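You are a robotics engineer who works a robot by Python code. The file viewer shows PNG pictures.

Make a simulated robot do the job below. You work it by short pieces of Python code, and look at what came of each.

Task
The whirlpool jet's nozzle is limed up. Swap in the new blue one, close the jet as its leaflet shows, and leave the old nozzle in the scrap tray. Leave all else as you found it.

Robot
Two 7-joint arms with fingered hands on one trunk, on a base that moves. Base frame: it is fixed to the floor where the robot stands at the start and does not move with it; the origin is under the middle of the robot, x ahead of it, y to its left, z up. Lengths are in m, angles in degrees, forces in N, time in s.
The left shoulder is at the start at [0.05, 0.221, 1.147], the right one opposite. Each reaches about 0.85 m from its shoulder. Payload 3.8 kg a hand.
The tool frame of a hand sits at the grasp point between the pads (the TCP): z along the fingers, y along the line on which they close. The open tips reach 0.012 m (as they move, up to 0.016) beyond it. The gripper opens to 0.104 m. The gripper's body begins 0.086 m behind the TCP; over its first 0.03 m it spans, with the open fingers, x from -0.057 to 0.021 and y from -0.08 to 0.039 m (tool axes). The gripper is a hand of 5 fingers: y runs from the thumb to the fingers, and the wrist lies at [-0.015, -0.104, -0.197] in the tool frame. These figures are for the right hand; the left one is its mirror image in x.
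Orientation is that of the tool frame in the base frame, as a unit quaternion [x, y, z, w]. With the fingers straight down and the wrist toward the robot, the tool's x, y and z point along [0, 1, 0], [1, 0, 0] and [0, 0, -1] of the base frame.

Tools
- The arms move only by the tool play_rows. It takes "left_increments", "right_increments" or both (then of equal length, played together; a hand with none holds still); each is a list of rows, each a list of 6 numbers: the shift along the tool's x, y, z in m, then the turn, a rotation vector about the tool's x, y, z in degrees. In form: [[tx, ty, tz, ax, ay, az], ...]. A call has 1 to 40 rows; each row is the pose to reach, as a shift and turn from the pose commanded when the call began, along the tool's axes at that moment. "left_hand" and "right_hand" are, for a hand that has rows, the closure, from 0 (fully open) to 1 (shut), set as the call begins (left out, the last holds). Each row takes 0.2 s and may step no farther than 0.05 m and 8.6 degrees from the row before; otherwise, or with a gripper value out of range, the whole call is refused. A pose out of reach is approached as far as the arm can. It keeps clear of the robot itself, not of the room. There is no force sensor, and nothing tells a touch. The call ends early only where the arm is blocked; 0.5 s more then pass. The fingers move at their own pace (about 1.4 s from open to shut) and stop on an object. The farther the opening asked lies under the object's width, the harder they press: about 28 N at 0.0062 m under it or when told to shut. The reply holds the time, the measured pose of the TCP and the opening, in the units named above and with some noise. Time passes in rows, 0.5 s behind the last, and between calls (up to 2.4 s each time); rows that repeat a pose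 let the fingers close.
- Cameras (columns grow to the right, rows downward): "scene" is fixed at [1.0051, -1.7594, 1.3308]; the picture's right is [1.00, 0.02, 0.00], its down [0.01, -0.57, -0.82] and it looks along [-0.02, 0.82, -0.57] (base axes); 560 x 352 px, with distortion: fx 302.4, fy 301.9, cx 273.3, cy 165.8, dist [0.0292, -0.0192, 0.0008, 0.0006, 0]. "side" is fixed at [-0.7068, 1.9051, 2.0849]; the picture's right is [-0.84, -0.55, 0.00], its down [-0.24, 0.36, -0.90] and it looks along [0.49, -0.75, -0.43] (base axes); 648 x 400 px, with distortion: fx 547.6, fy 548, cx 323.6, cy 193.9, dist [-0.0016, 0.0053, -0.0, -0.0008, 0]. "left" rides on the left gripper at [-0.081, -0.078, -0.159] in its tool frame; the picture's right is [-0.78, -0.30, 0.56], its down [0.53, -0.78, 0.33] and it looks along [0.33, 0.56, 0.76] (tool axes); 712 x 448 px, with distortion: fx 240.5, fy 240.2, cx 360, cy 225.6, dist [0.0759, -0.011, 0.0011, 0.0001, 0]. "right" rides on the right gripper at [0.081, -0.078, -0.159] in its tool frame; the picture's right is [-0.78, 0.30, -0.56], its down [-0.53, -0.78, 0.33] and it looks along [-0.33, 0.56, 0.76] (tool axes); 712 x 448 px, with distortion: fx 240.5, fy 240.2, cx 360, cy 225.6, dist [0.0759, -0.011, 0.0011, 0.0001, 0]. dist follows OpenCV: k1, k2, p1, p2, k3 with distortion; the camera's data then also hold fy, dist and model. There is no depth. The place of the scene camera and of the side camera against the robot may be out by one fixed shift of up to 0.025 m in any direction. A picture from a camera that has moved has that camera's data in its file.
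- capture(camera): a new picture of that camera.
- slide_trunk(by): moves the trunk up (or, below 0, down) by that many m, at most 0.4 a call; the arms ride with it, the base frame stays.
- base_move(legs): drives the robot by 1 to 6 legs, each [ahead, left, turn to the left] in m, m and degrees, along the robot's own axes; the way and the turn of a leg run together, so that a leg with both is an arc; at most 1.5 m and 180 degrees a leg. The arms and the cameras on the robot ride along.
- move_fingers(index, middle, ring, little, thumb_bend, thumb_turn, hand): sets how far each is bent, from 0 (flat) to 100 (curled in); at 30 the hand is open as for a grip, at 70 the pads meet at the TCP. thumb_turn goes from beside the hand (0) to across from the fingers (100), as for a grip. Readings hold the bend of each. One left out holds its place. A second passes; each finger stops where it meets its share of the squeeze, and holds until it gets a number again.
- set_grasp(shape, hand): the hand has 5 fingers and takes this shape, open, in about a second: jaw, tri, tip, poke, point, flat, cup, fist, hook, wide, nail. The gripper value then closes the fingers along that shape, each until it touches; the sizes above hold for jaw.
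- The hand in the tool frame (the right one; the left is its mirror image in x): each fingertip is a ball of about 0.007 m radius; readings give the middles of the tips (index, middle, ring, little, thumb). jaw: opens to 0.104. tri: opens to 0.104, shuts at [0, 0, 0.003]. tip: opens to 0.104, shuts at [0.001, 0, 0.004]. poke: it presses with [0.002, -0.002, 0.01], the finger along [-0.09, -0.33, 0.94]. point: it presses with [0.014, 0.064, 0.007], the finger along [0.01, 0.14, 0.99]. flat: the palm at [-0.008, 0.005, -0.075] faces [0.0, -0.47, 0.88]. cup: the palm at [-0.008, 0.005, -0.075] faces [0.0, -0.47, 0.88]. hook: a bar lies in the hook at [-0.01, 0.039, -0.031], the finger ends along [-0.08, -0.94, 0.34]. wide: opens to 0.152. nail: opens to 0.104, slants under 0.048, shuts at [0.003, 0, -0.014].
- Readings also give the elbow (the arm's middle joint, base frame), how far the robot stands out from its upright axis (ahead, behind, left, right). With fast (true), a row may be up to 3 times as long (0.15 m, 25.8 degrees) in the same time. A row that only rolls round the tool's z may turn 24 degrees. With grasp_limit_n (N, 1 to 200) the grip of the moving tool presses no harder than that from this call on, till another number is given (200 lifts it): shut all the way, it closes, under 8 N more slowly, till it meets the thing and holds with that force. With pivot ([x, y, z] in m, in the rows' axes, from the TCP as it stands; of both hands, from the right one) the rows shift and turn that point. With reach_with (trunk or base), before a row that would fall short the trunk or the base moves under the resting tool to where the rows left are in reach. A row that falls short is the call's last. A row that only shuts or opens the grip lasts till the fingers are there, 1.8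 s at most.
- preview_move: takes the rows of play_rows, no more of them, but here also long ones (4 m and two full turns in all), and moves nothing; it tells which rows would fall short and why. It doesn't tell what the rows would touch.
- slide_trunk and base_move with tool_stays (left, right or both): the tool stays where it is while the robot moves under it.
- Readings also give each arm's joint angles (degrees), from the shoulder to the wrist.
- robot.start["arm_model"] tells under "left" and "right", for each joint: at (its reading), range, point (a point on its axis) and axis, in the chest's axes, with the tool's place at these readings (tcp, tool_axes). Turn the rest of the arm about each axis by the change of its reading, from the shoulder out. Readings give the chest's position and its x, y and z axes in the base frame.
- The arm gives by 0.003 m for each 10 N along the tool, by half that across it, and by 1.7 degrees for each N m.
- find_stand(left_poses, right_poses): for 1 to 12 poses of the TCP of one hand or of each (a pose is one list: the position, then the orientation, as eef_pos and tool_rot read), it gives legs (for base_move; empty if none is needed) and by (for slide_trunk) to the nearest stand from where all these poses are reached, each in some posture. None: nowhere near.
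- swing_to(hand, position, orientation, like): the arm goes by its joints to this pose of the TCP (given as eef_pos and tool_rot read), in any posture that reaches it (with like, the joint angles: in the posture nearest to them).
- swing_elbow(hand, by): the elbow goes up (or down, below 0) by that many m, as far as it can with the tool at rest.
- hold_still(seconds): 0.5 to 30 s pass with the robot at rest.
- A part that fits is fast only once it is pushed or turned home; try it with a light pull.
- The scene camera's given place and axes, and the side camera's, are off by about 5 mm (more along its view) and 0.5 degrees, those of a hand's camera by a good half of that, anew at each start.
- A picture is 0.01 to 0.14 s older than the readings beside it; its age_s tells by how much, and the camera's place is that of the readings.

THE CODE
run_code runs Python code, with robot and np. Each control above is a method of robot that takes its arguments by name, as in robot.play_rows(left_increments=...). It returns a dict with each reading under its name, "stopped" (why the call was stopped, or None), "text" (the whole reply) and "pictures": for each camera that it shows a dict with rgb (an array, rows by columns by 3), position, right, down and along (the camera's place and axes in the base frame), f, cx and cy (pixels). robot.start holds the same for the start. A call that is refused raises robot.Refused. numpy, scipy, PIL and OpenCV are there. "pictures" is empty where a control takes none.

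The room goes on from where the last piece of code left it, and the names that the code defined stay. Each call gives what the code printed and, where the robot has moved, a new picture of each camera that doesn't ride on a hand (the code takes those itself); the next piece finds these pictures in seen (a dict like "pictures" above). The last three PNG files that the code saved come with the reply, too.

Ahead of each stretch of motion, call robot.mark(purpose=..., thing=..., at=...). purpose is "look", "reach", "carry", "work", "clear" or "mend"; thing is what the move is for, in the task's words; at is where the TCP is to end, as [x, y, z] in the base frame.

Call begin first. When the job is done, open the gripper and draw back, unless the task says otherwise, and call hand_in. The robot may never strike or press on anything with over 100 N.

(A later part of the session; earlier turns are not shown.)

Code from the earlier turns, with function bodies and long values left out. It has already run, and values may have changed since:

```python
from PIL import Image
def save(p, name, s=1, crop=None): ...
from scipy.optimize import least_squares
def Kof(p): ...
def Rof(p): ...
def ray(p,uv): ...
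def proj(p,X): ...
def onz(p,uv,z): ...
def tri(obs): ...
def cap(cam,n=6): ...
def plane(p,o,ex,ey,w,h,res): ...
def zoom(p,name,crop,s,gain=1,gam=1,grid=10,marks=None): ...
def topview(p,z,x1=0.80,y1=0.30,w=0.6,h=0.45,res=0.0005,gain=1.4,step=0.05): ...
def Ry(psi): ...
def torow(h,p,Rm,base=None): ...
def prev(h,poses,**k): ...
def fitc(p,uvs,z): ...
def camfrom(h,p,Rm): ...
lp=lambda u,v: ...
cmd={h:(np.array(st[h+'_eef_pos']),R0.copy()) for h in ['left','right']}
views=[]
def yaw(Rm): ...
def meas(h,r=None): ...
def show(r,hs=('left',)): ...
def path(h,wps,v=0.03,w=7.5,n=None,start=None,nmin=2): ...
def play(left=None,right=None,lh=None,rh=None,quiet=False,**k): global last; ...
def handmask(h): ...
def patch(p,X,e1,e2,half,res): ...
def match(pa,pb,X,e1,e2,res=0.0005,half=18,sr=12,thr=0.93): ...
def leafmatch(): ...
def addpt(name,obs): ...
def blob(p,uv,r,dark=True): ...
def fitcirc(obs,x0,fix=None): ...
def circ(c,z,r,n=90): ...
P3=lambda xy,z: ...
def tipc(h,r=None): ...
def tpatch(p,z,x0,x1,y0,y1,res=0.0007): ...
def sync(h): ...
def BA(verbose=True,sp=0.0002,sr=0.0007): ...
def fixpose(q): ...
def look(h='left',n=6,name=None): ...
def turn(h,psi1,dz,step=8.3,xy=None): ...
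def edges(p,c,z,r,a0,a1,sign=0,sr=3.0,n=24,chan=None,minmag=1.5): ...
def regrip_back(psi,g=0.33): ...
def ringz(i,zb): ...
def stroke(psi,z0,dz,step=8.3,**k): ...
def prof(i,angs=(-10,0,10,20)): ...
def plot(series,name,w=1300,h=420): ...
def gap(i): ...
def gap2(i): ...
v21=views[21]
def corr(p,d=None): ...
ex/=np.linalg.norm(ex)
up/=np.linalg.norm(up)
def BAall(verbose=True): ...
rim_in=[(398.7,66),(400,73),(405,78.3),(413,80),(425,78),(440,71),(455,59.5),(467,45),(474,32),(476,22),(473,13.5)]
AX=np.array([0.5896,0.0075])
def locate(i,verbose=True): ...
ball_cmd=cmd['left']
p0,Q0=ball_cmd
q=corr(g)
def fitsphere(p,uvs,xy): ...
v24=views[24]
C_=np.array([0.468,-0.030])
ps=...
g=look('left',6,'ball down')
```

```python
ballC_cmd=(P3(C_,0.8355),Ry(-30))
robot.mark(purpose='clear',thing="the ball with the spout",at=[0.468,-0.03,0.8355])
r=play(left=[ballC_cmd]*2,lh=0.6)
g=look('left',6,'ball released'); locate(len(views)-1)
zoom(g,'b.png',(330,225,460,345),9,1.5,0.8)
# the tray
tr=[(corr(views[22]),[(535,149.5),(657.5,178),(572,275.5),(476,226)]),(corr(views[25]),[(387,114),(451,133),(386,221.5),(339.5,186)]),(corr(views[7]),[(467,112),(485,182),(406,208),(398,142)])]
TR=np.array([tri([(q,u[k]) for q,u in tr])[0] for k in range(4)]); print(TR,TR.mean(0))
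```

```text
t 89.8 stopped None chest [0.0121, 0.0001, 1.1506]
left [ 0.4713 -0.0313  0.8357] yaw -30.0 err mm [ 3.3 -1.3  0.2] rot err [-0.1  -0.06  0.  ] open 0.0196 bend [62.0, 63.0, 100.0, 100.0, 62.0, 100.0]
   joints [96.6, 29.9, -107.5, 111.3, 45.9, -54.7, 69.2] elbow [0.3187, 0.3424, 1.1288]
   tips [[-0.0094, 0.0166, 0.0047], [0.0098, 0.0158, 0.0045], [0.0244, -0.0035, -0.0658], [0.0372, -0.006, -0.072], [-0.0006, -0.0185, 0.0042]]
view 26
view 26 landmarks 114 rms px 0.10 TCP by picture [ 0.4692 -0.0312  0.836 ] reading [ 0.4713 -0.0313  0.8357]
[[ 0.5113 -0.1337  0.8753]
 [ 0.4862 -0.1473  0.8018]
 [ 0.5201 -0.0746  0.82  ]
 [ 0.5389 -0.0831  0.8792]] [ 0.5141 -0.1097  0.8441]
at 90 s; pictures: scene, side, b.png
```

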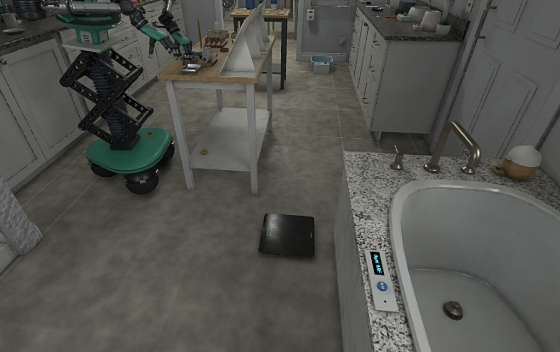

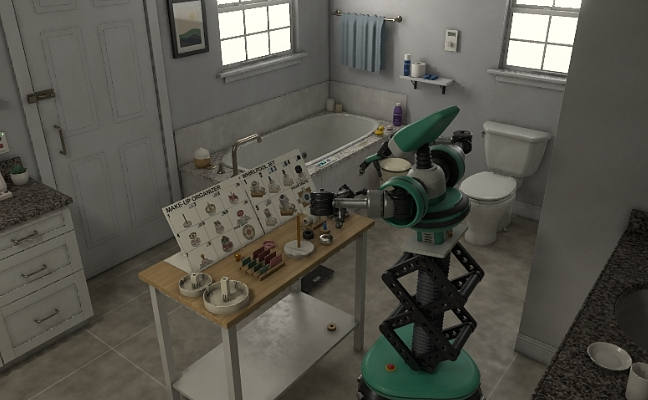

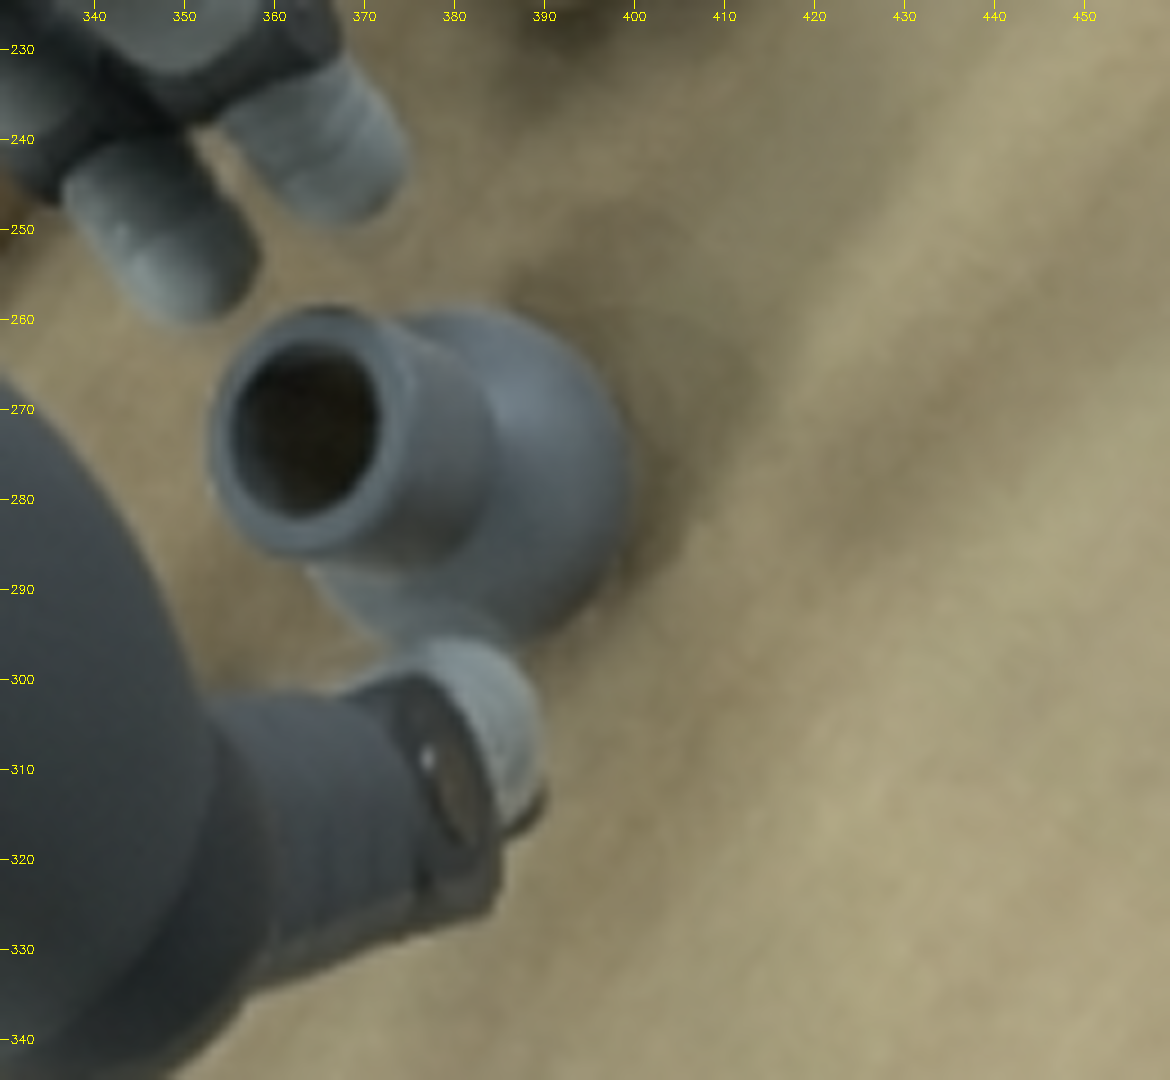

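```python
TR=np.array([tri([(q,u[k]) for q,u in tr[:2]])[0] for k in range(4)]); print(TR,TR.mean(0))
v26=views[26]
eb=edges(v26,C_+[0.002,-0.001],0.8405,0.0075,-180,170,+1,n=24,sr=4)
print('ball on table',fitcirc([(v26,eb)],[.47,-.031,.84,.0075]),fitcirc([(v26,eb)],[.47,-.031,.84,.0075],fix=[None,None,0.8402,None]))
robot.mark(purpose='reach',thing="the old limed nozzle",at=[0.589,0.0075,0.905])
ps=path('left',[(P3(C_,0.868),-30),((0.52,-0.012,0.925),-30),(P3(AX+[-0.0045,0.0],0.932),-30),(P3(AX+[-0.0018,0.0016],0.922),-30)],v=0.028)
r=play(left=ps,lh=0.7)
g=look('left',8,'old pre'); locate(len(views)-1)
q=corr(g)
zoom(g,'b.png',(335,230,435,330),12,1.5,0.8,marks=[(proj(q,circ(AX,0.894,0.018,50)),(0,255,0)),(proj(q,circ(AX,0.903,0.0067,20)),(255,0,0))])
```

```text
[[ 0.5642 -0.1757  0.8202]
 [ 0.4833 -0.1686  0.8185]
 [ 0.4914 -0.0759  0.8198]
 [ 0.5718 -0.0846  0.8182]] [ 0.5277 -0.1262  0.8192]
ball on table (array([ 0.3653, -0.062 ,  0.9945,  0.    ]), np.float64(0.0)) (array([ 0.4688, -0.0312,  0.8402,  0.0076]), np.float64(0.61))
t 92.3 stopped None chest [0.0108, -0.0008, 1.1539]
left [0.5868 0.0061 0.9216] yaw -30.0 err mm [-1.  -3.  -0.4] rot err [-0.06  0.1   0.  ] open 0.0296 bend [58.0, 58.0, 95.0, 96.0, 59.0, 100.0]
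   joints [103.1, 29.5, -101.1, 90.5, 71.4, -50.6, 40.0] elbow [0.3182, 0.3406, 1.167]
   tips [[-0.0083, 0.0232, 0.0042], [0.0094, 0.0228, 0.0043], [0.0242, -0.0059, -0.0544], [0.0364, -0.0076, -0.0617], [-0.0001, -0.0236, 0.0029]]
view 27
view 27 landmarks 116 rms px 0.06 TCP by picture [0.588  0.0069 0.9224] reading [0.5868 0.0061 0.9216]
at 92 s; pictures: scene, side, b.png
```

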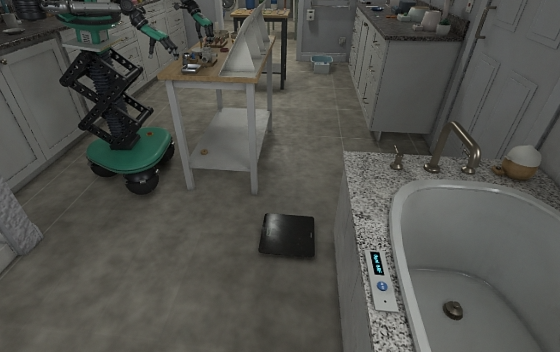

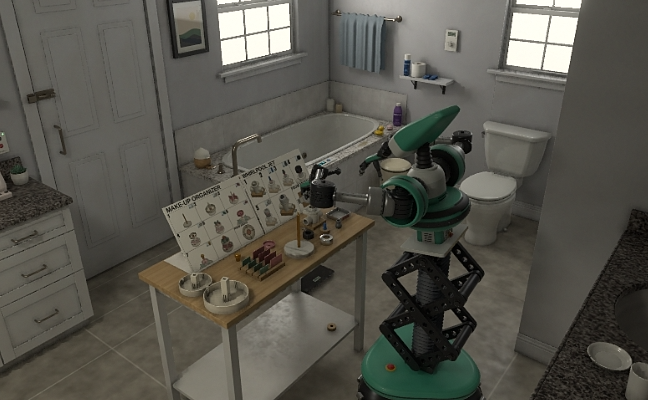

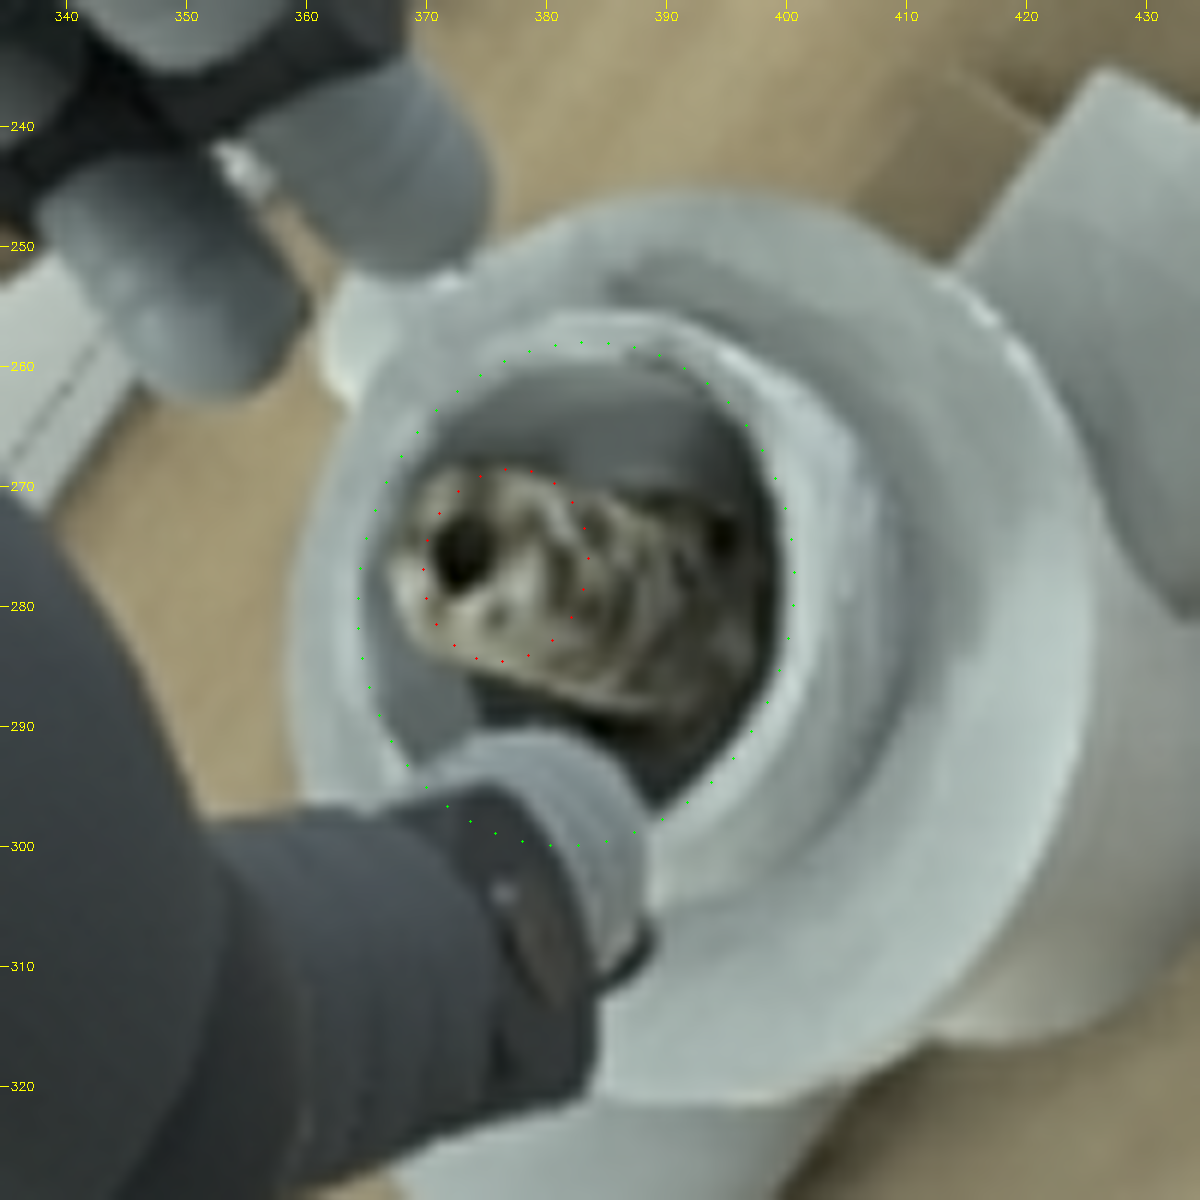

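```python
def onaxis(p,uv,xy):
    q=corr(p); d=ray(q,uv); o=q['position']; t=((np.array(xy)-o[:2])@d[:2])/(d[:2]@d[:2]); X=o+t*d; return X,np.linalg.norm(X[:2]-xy)
v27=views[27]
print(onaxis(v27,(373,275.7),AX))
er=edges(v27,AX,0.894,0.0175,-40,120,+1,n=20,sr=3); er2=edges(v27,AX,0.894,0.0175,130,220,+1,n=12,sr=3); er3=edges(v24,AX,0.894,0.0175,-90,110,+1,n=25,sr=3)
print(fitcirc([(v27,np.r_[er,er2]),(v24,er3),(v21,rim_in)],[.5896,.0075,.894,.0175]))
def drive(target,last_view=-1):
    """commanded position that should bring the true TCP to target, from the error seen in the last view"""
    return np.array(target)-(views[last_view]['tcp_v']-cmd['left'][0])
ytool=Ry(-30)[:,1]; xtool=Ry(-30)[:,0]
tgt=P3(AX,0.9062)-0.0013*ytool-0.0005*xtool; print(tgt,drive(tgt))
r=play(left=path('left',[(drive(tgt),-30)],n=4),lh=0.78)
g=look('left',8,'old at'); locate(len(views)-1)
q=corr(g)
zoom(g,'b.png',(335,230,435,330),12,1.5,0.8,marks=[(proj(q,circ(AX,0.894,0.0175,50)),(0,255,0)),(proj(q,circ(AX,0.908,0.0067,20)),(255,0,0))])
```

```text
(array([0.5895, 0.0078, 0.9086]), np.float64(0.00030057777984387394))
(array([0.5901, 0.0076, 0.8933, 0.0175]), np.float64(0.45))
[0.5882 0.0077 0.9062] [0.588  0.01   0.9058]
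t 93.5 stopped None chest [0.0104, -0.0008, 1.154]
left [0.5884 0.0083 0.9069] yaw -30.0 err mm [ 0.4 -1.7  1.1] rot err [-0.1  -0.06  0.  ] open 0.0231 bend [61.0, 61.0, 95.0, 96.0, 61.0, 100.0]
   joints [101.4, 29.6, -101.7, 90.2, 69.5, -49.2, 40.6] elbow [0.3188, 0.3384, 1.1567]
   tips [[-0.0087, 0.0179, 0.004], [0.0088, 0.0177, 0.0046], [0.0242, -0.0059, -0.0544], [0.0364, -0.0076, -0.0617], [0.0, -0.0193, 0.0033]]
view 28
view 28 landmarks 116 rms px 0.07 TCP by picture [0.5883 0.0089 0.9062] reading [0.5884 0.0083 0.9069]
at 94 s; pictures: scene, side, b.png
```

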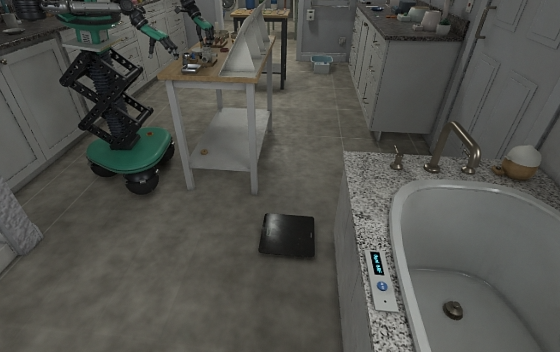

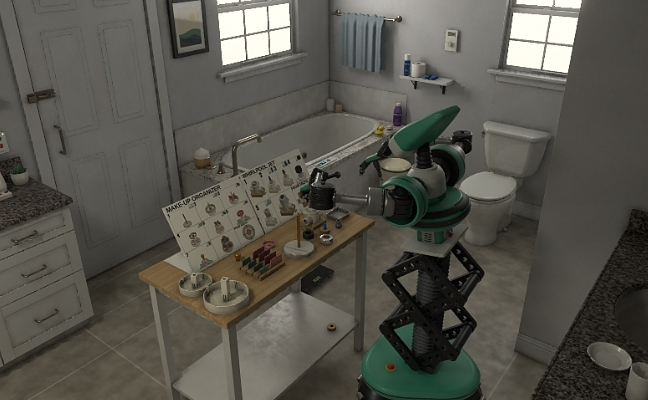

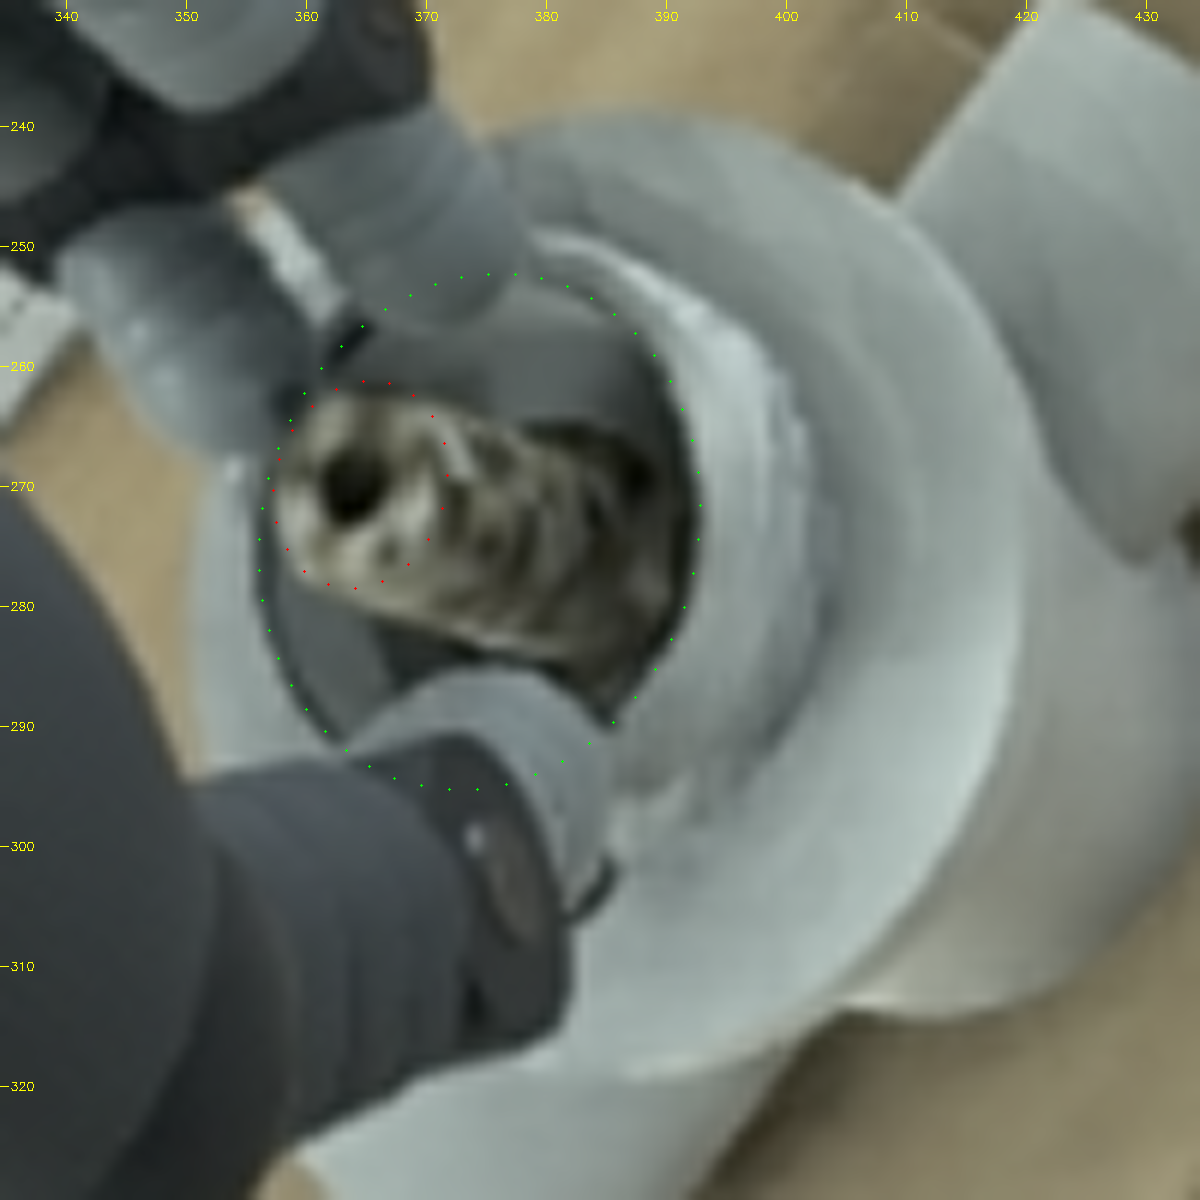

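```python
p0,Q0=cmd['left']
r=play(left=[(p0+[0,-0.0009,-0.0006],Q0)]*4,lh=1.0,grasp_limit_n=24)
g=look('left',8,'old grip'); locate(len(views)-1)
q=corr(g)
zoom(g,'b.png',(335,230,435,330),12,1.5,0.8,marks=[(proj(q,circ(AX,0.894,0.0175,50)),(0,255,0)),(proj(q,circ(AX,0.9086,0.0067,20)),(255,0,0))])
```

```text
t 94.8 stopped None chest [0.0105, -0.0009, 1.1539]
left [0.5869 0.0085 0.9054] yaw -30.0 err mm [-1.1 -0.6  0.2] rot err [-0.1  -0.06  0.  ] open 0.0047 bend [67.0, 70.0, 97.0, 98.0, 68.0, 100.0]
   joints [101.3, 29.5, -101.6, 90.1, 69.5, -49.2, 40.6] elbow [0.3185, 0.3381, 1.1584]
   tips [[-0.0089, 0.009, 0.0048], [0.0104, 0.0074, 0.0029], [0.025, -0.0067, -0.058], [0.0365, -0.0085, -0.0645], [-0.0002, -0.0092, 0.002]]
view 29
view 29 landmarks 114 rms px 0.06 TCP by picture [0.5888 0.0085 0.9054] reading [0.5869 0.0085 0.9054]
at 95 s; pictures: scene, side, b.png
```

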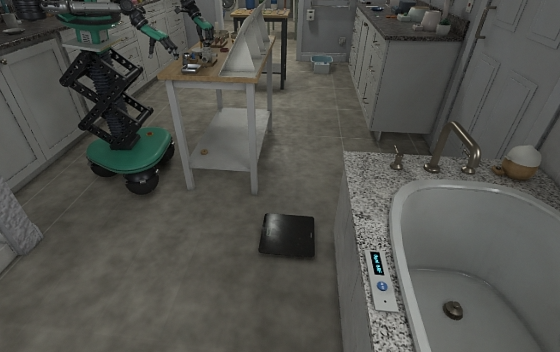

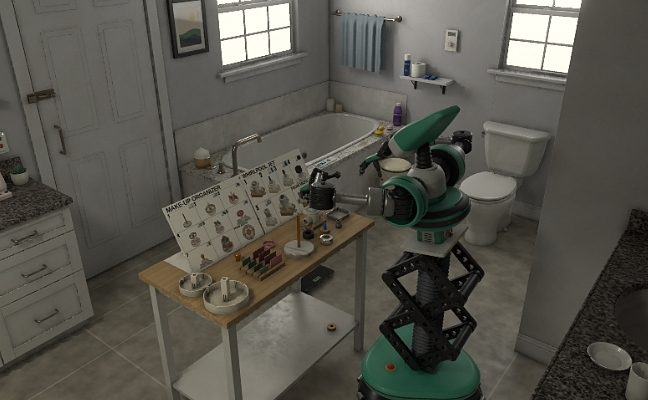

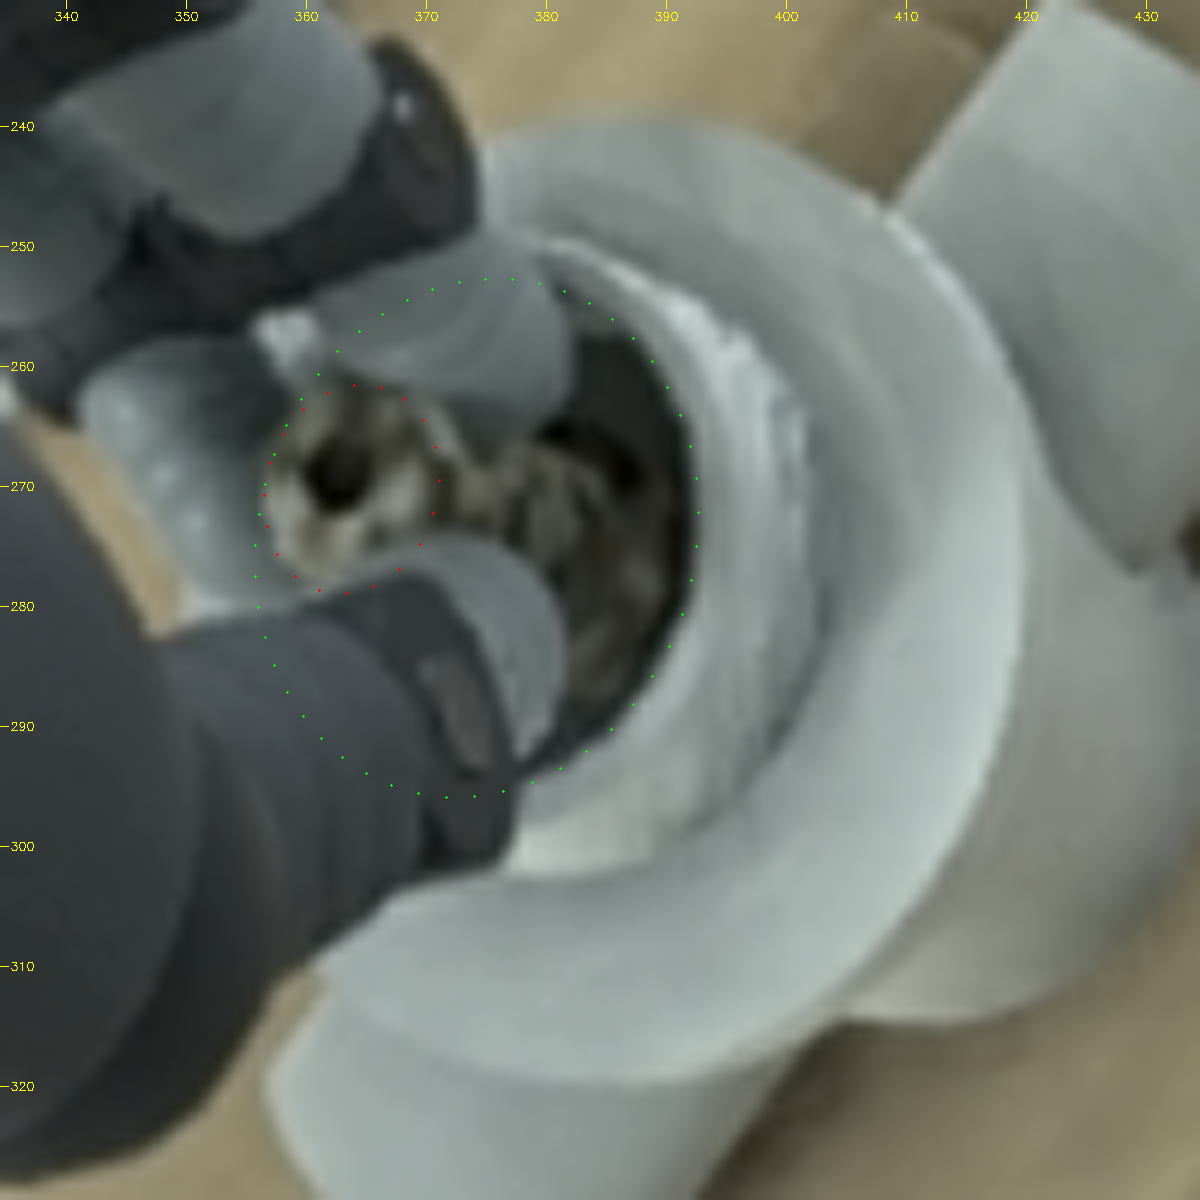

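```python
noz_cmd=cmd['left']; p0,Q0=noz_cmd
robot.mark(purpose='work',thing="pull the old nozzle out of the jet",at=[0.588,0.009,0.953])
r=play(left=[(p0+[0,0,d],Q0) for d in (0.002,0.005,0.009,0.014,0.02,0.028,0.038,0.046,0.05)])
g=look('left',8,'old lifted'); locate(len(views)-1)
q=corr(g)
zoom(g,'b.png',(340,235,440,335),12,1.5,0.7,marks=[(proj(q,circ(AX,0.894,0.0175,50)),(0,255,0))])
zoom(cap('scene',16),'a.png',(180,20,230,70),14,1.4)
```

```text
t 97.2 stopped None chest [0.0119, -0.0002, 1.1503]
left [0.5891 0.0077 0.9555] yaw -30.0 err mm [ 1.1 -1.4  0.3] rot err [-0.1  -0.06  0.  ] open 0.0001 bend [70.0, 75.0, 100.0, 100.0, 77.0, 100.0]
   joints [106.6, 30.0, -99.6, 90.9, 75.3, -53.3, 38.2] elbow [0.3129, 0.3434, 1.1792]
   tips [[-0.0088, 0.0042, 0.0037], [0.0102, -0.007, -0.0031], [0.0256, -0.0036, -0.0657], [0.0372, -0.0052, -0.0704], [0.0006, 0.0052, -0.0019]]
view 30
view 30 landmarks 98 rms px 0.06 TCP by picture [0.589  0.0079 0.9552] reading [0.5891 0.0077 0.9555]
at 97 s; pictures: scene, side, b.png, a.png
```

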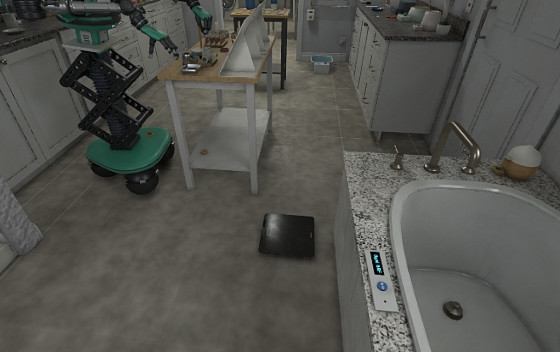

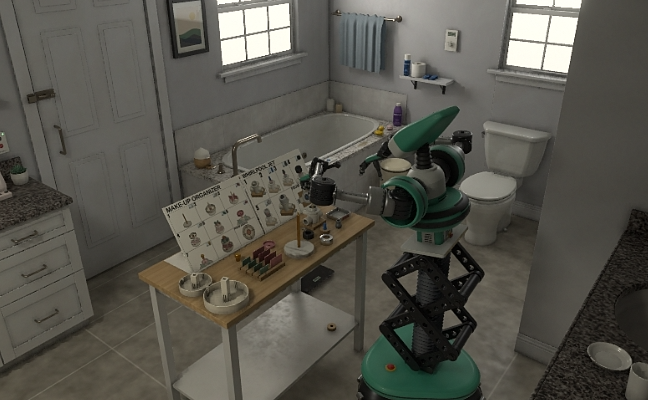

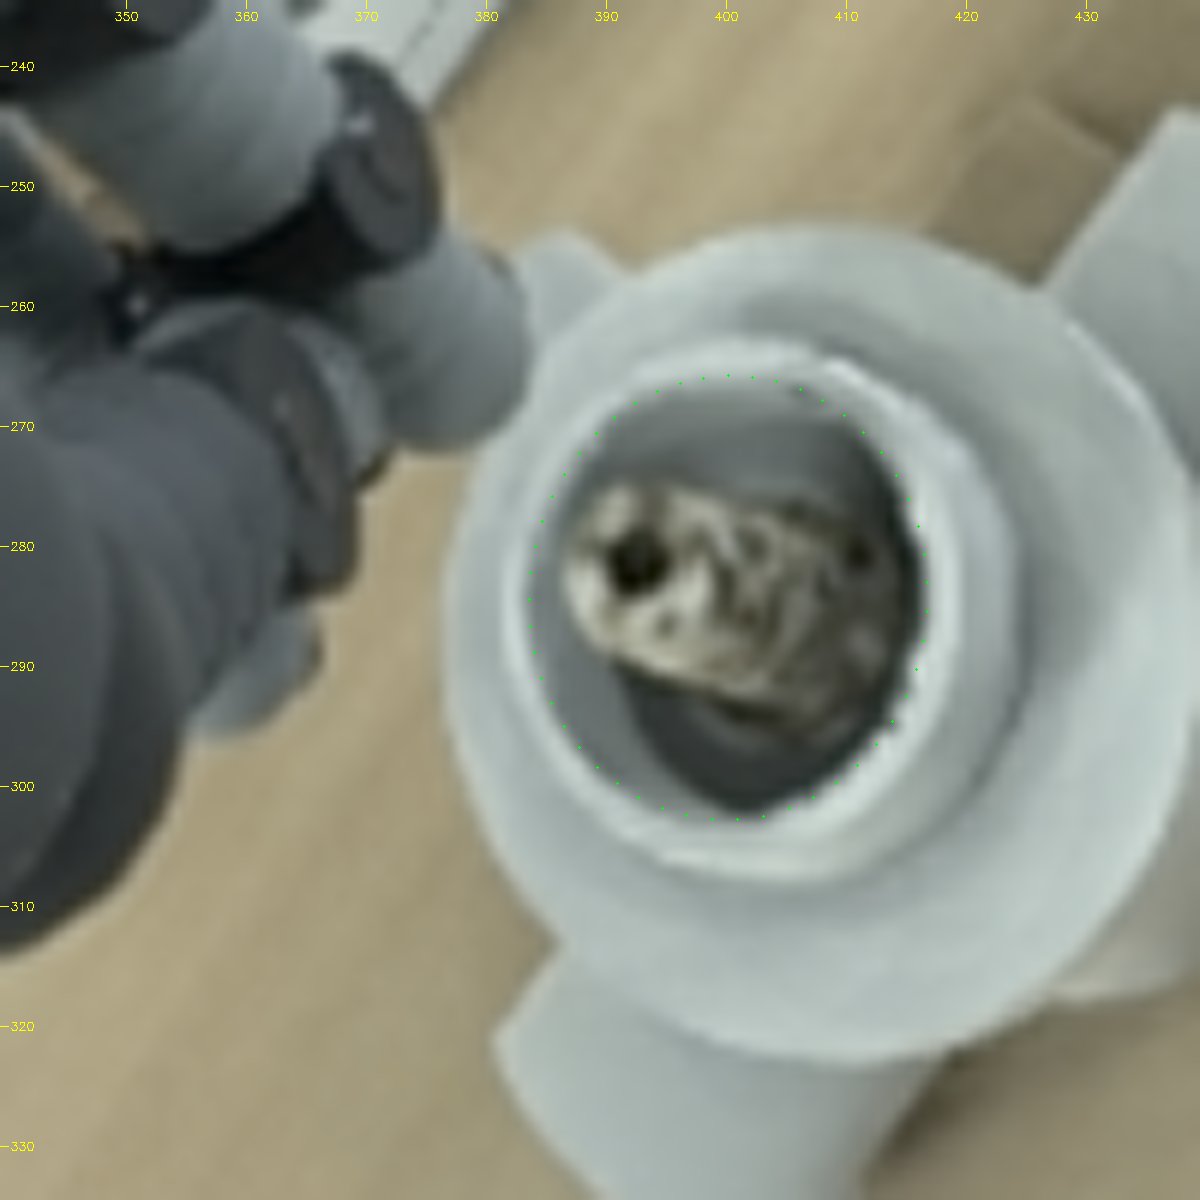

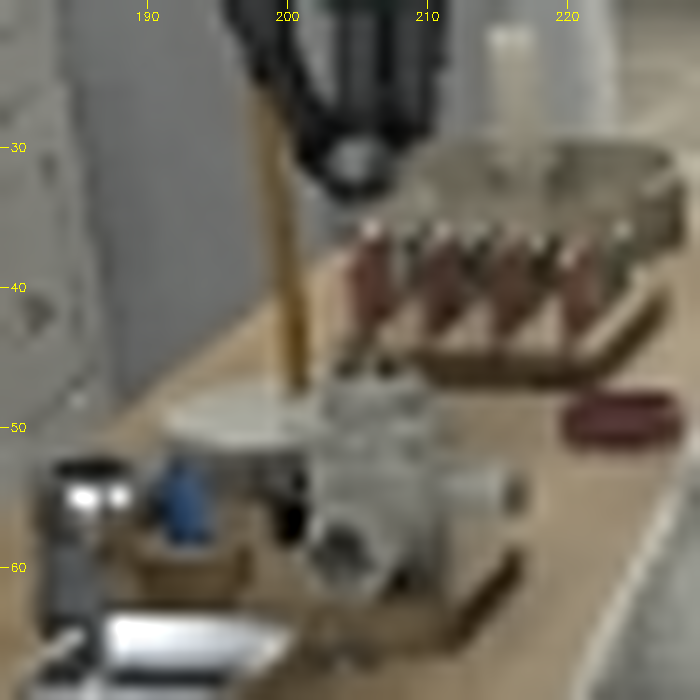

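```python
v30=views[30]
print(onaxis(v30,(392.7,281.3),AX), onaxis(views[28],(363.9,270),AX), onaxis(views[29],(362.7,269.3),AX))
ims=[]
for i in (27,28,29,30):
    a=plane(corr(views[i]),[AX[0]+0.012,AX[1]+0.012,0.9086],[0,-1,0],[-1,0,0],0.024,0.036,0.00007); ims.append(a)
Image.fromarray((255*np.clip(np.concatenate(ims,1)/255*1.6,0,1)**0.8).astype(np.uint8)).save('a.png')
ims=[]
for i in (3,4,22,23,27,25):
    ims.append(plane(corr(views[i]),lp(470,215),ex,-up,0.065,0.095,0.0002).astype(float))
a=np.concatenate([np.concatenate(ims[:3],1),np.concatenate(ims[3:],1)],0)
Image.fromarray((255*np.clip(a/255*1.6,0,1)**0.6).astype(np.uint8)).resize((1365,1330),Image.LANCZOS).save('b.png')
```

```text
(array([0.5896, 0.0075, 0.9086]), np.float64(3.6966911846575885e-05)) (array([0.5895, 0.0078, 0.9086]), np.float64(0.00029343592412805537)) (array([0.5897, 0.0072, 0.9102]), np.float64(0.000353298561587383))
at 97 s; pictures: a.png, b.png
```

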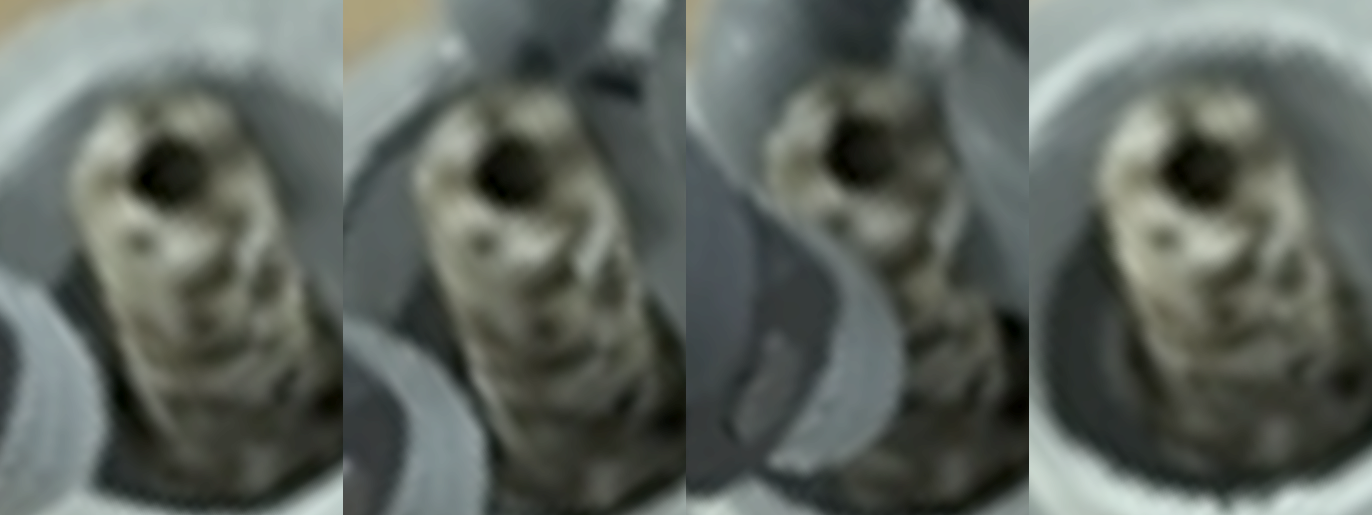

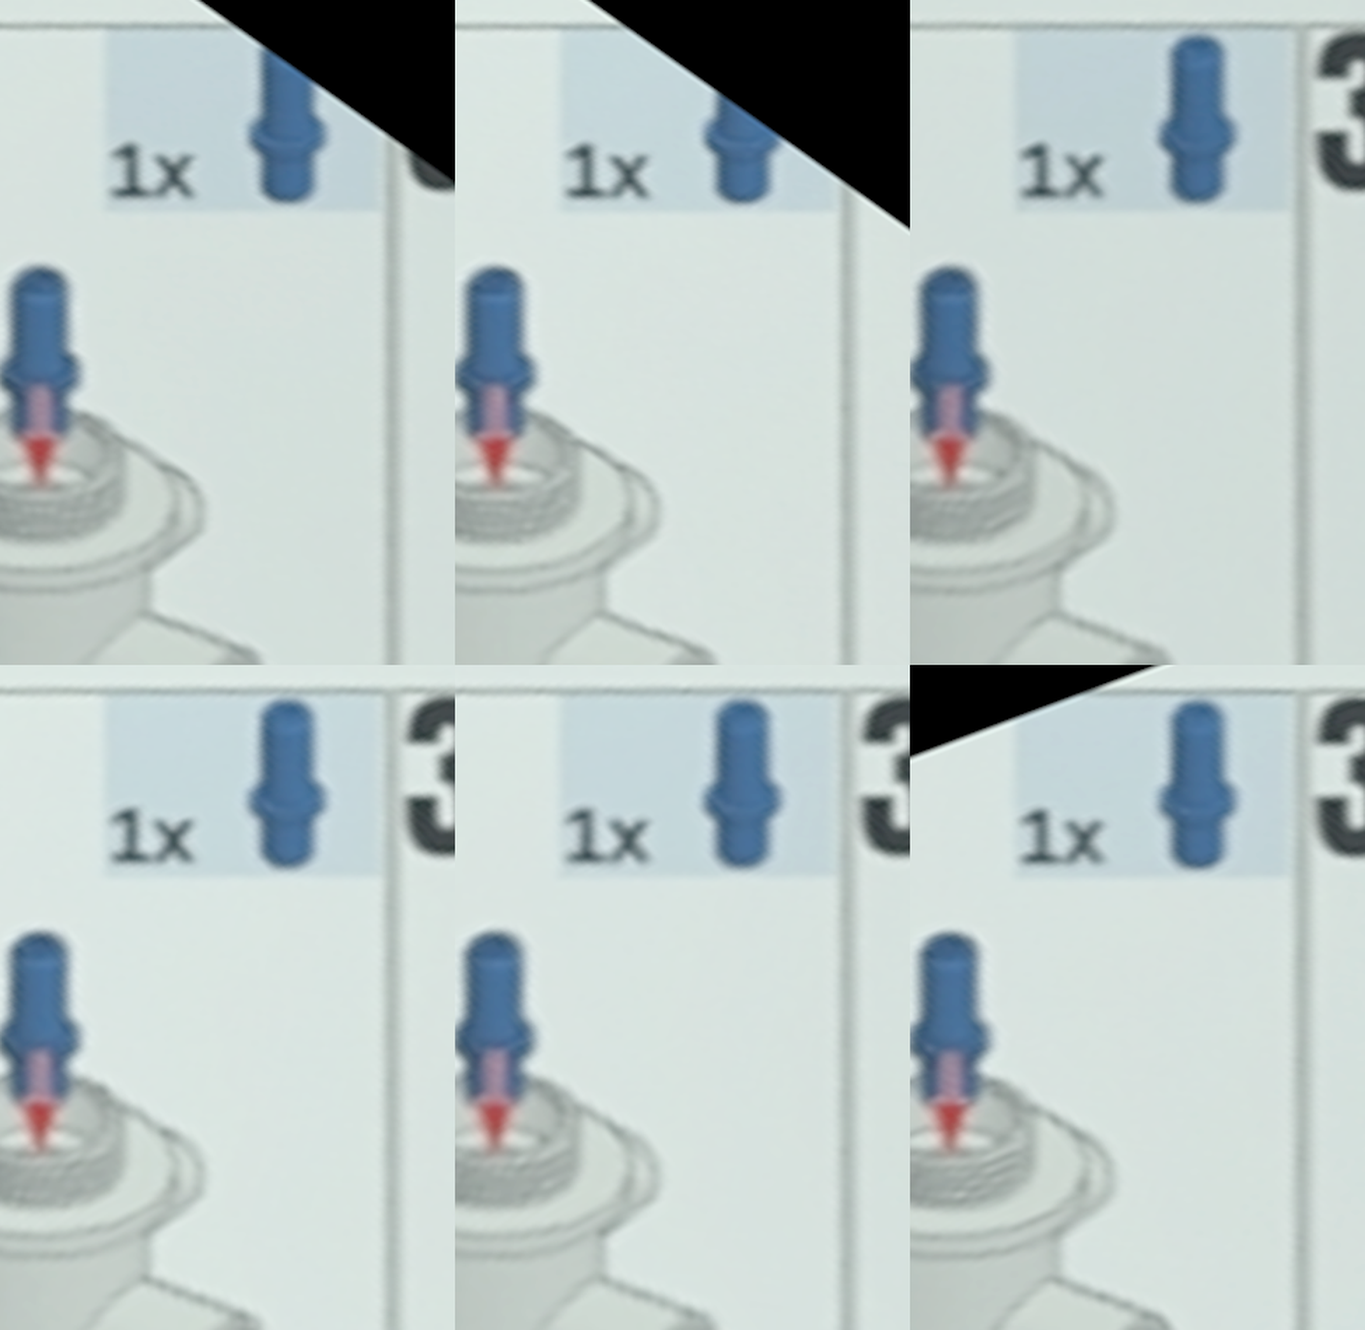

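```python
robot.mark(purpose='mend',thing="the old limed nozzle, gripped anew with a fingertip pinch",at=[0.589,0.008,0.905])
last=robot.set_grasp(shape='tip',hand='left'); show(last)
p0,Q0=cmd['left']
r=play(left=path('left',[(P3(p0[:2],0.9215),-30)],n=5),lh=0.76)
g=look('left',8,'old pre tip'); locate(len(views)-1)
q=corr(g); tp=g['tcp_v']+g['tips']@g['Q_v'].T
zoom(g,'b.png',(325,220,435,330),11,1.5,0.8,marks=[(proj(q,circ(AX,0.894,0.0175,50)),(0,255,0)),(proj(q,tp),(255,0,0))])
```

```text
t 98.1 stopped None chest [0.0117, -0.0002, 1.1503]
left [0.5888 0.0076 0.9553] yaw -30.0 err mm [ 0.8 -1.5  0.1] rot err [-0.1  -0.06  0.  ] open 0.0961 bend [32.0, 93.0, 98.0, 98.0, 33.0, 99.0]
   joints [106.6, 30.0, -99.6, 90.9, 75.3, -53.3, 38.2] elbow [0.3129, 0.3434, 1.1792]
   tips [[-0.0012, 0.0553, 0.004], [0.0093, -0.0037, -0.0477], [0.0251, -0.0058, -0.0598], [0.0373, -0.0069, -0.0638], [-0.0006, -0.0525, 0.0038]]
t 99.8 stopped None chest [0.0118, -0.0001, 1.1503]
left [0.5878 0.0097 0.9215] yaw -30.0 err mm [-0.2  0.6  0. ] rot err [-0.1  -0.06  0.  ] open 0.0275 bend [59.0, 93.0, 95.0, 96.0, 59.0, 100.0]
   joints [103.4, 29.9, -100.9, 90.8, 71.5, -50.8, 39.9] elbow [0.3168, 0.3413, 1.1653]
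   tips [[0.0005, 0.0203, 0.0039], [0.0093, -0.0037, -0.0477], [0.0254, -0.0069, -0.0548], [0.0357, -0.0074, -0.0618], [0.0001, -0.0225, 0.0025]]
view 31
view 31 landmarks 114 rms px 0.06 TCP by picture [0.5884 0.0086 0.9215] reading [0.5878 0.0097 0.9215]
at 100 s; pictures: scene, side, b.png
```

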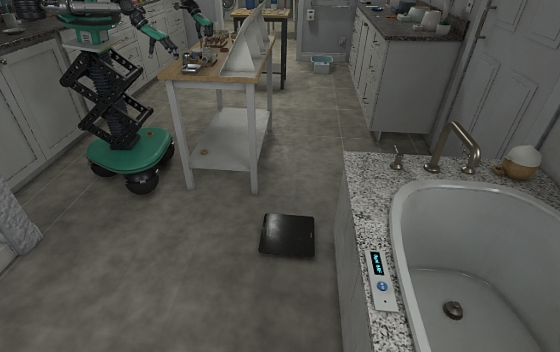

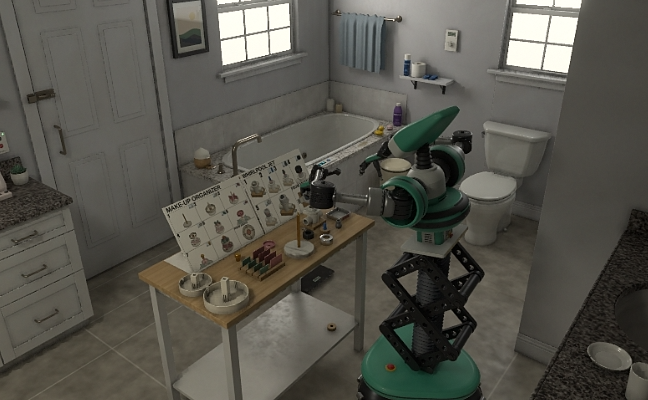

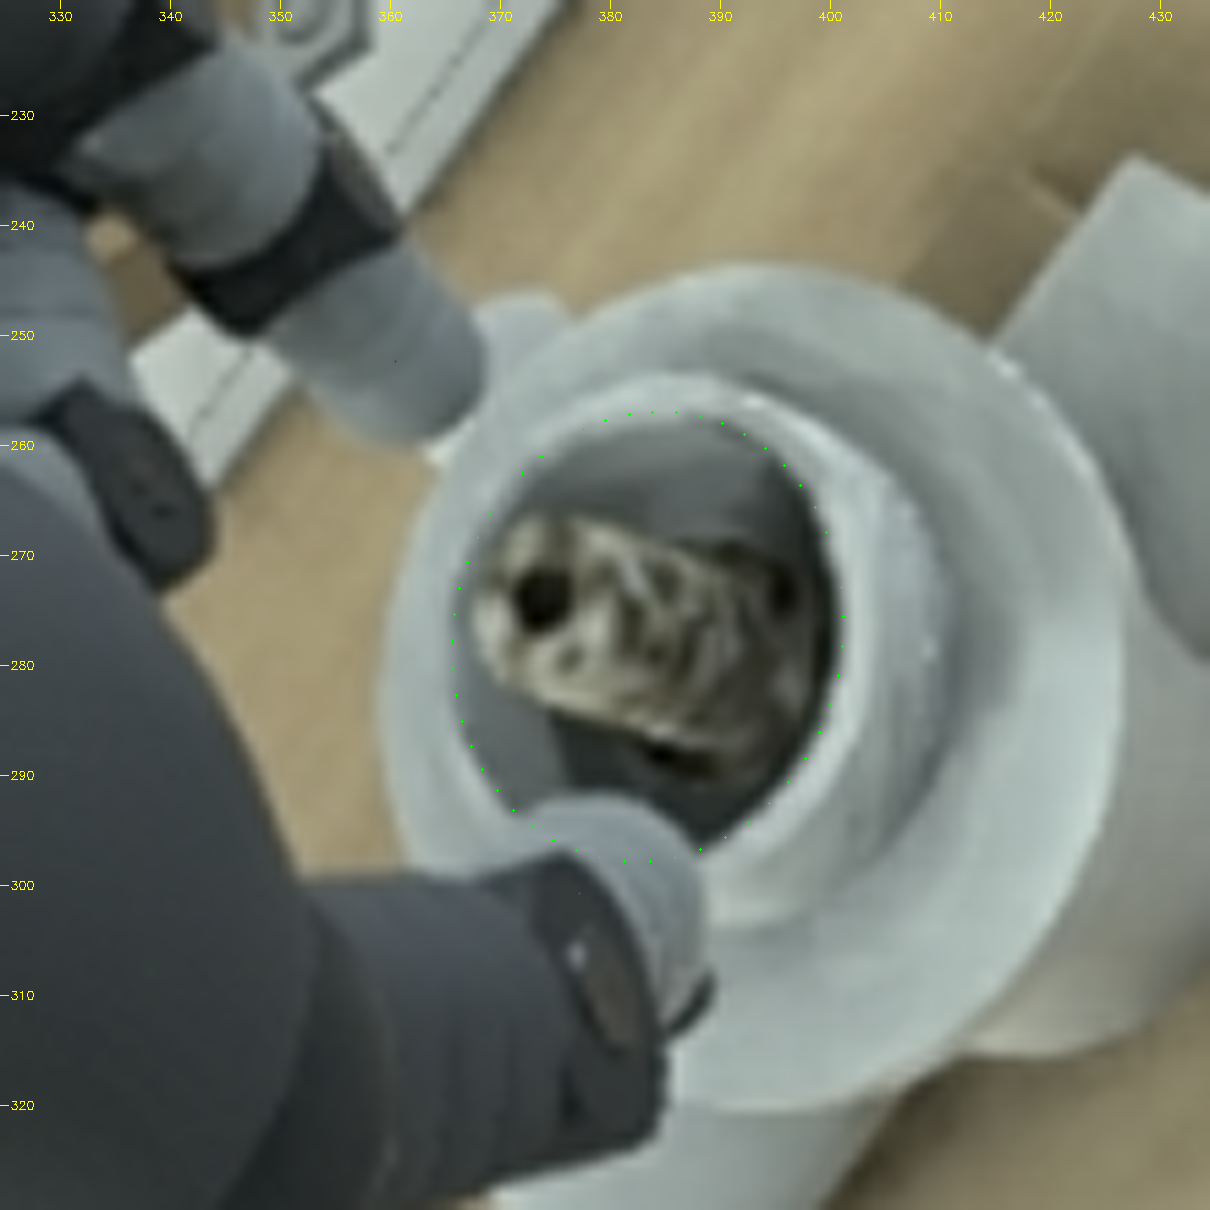

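```python
tgt=P3(AX,0.9060)+0.0004*ytool+0.0002*xtool; print(tgt,drive(tgt))
r=play(left=path('left',[(drive(tgt),-30)],n=4),lh=0.78)
g=look('left',8,'old at tip'); locate(len(views)-1)
print('axis in tool frame',g['Q_v'].T@(P3(AX,0.902)-g['tcp_v']))
q=corr(g); tp=g['tcp_v']+g['tips']@g['Q_v'].T
zoom(g,'b.png',(325,220,435,330),11,1.5,0.8,marks=[(proj(q,circ(AX,0.894,0.0175,50)),(0,255,0)),(proj(q,tp),(255,0,0))])
```

```text
[0.59   0.0075 0.906 ] [0.5897 0.0079 0.906 ]
t 101.0 stopped None chest [0.0118, -0.0002, 1.1503]
left [0.59   0.0069 0.9057] yaw -30.0 err mm [ 0.3 -1.  -0.3] rot err [-0.1  -0.06  0.  ] open 0.024 bend [61.0, 93.0, 95.0, 96.0, 61.0, 100.0]
   joints [101.7, 29.3, -101.4, 89.9, 69.9, -49.5, 40.4] elbow [0.3206, 0.3392, 1.1581]
   tips [[-0.0002, 0.0192, 0.0041], [0.0093, -0.0037, -0.0477], [0.0254, -0.0069, -0.0548], [0.0357, -0.0074, -0.0618], [-0.0005, -0.0196, 0.0028]]
view 32
view 32 landmarks 111 rms px 0.06 TCP by picture [0.5901 0.0071 0.9057] reading [0.59   0.0069 0.9057]
axis in tool frame [ 0.0001 -0.0007  0.0037]
at 101 s; pictures: scene, side, b.png
```

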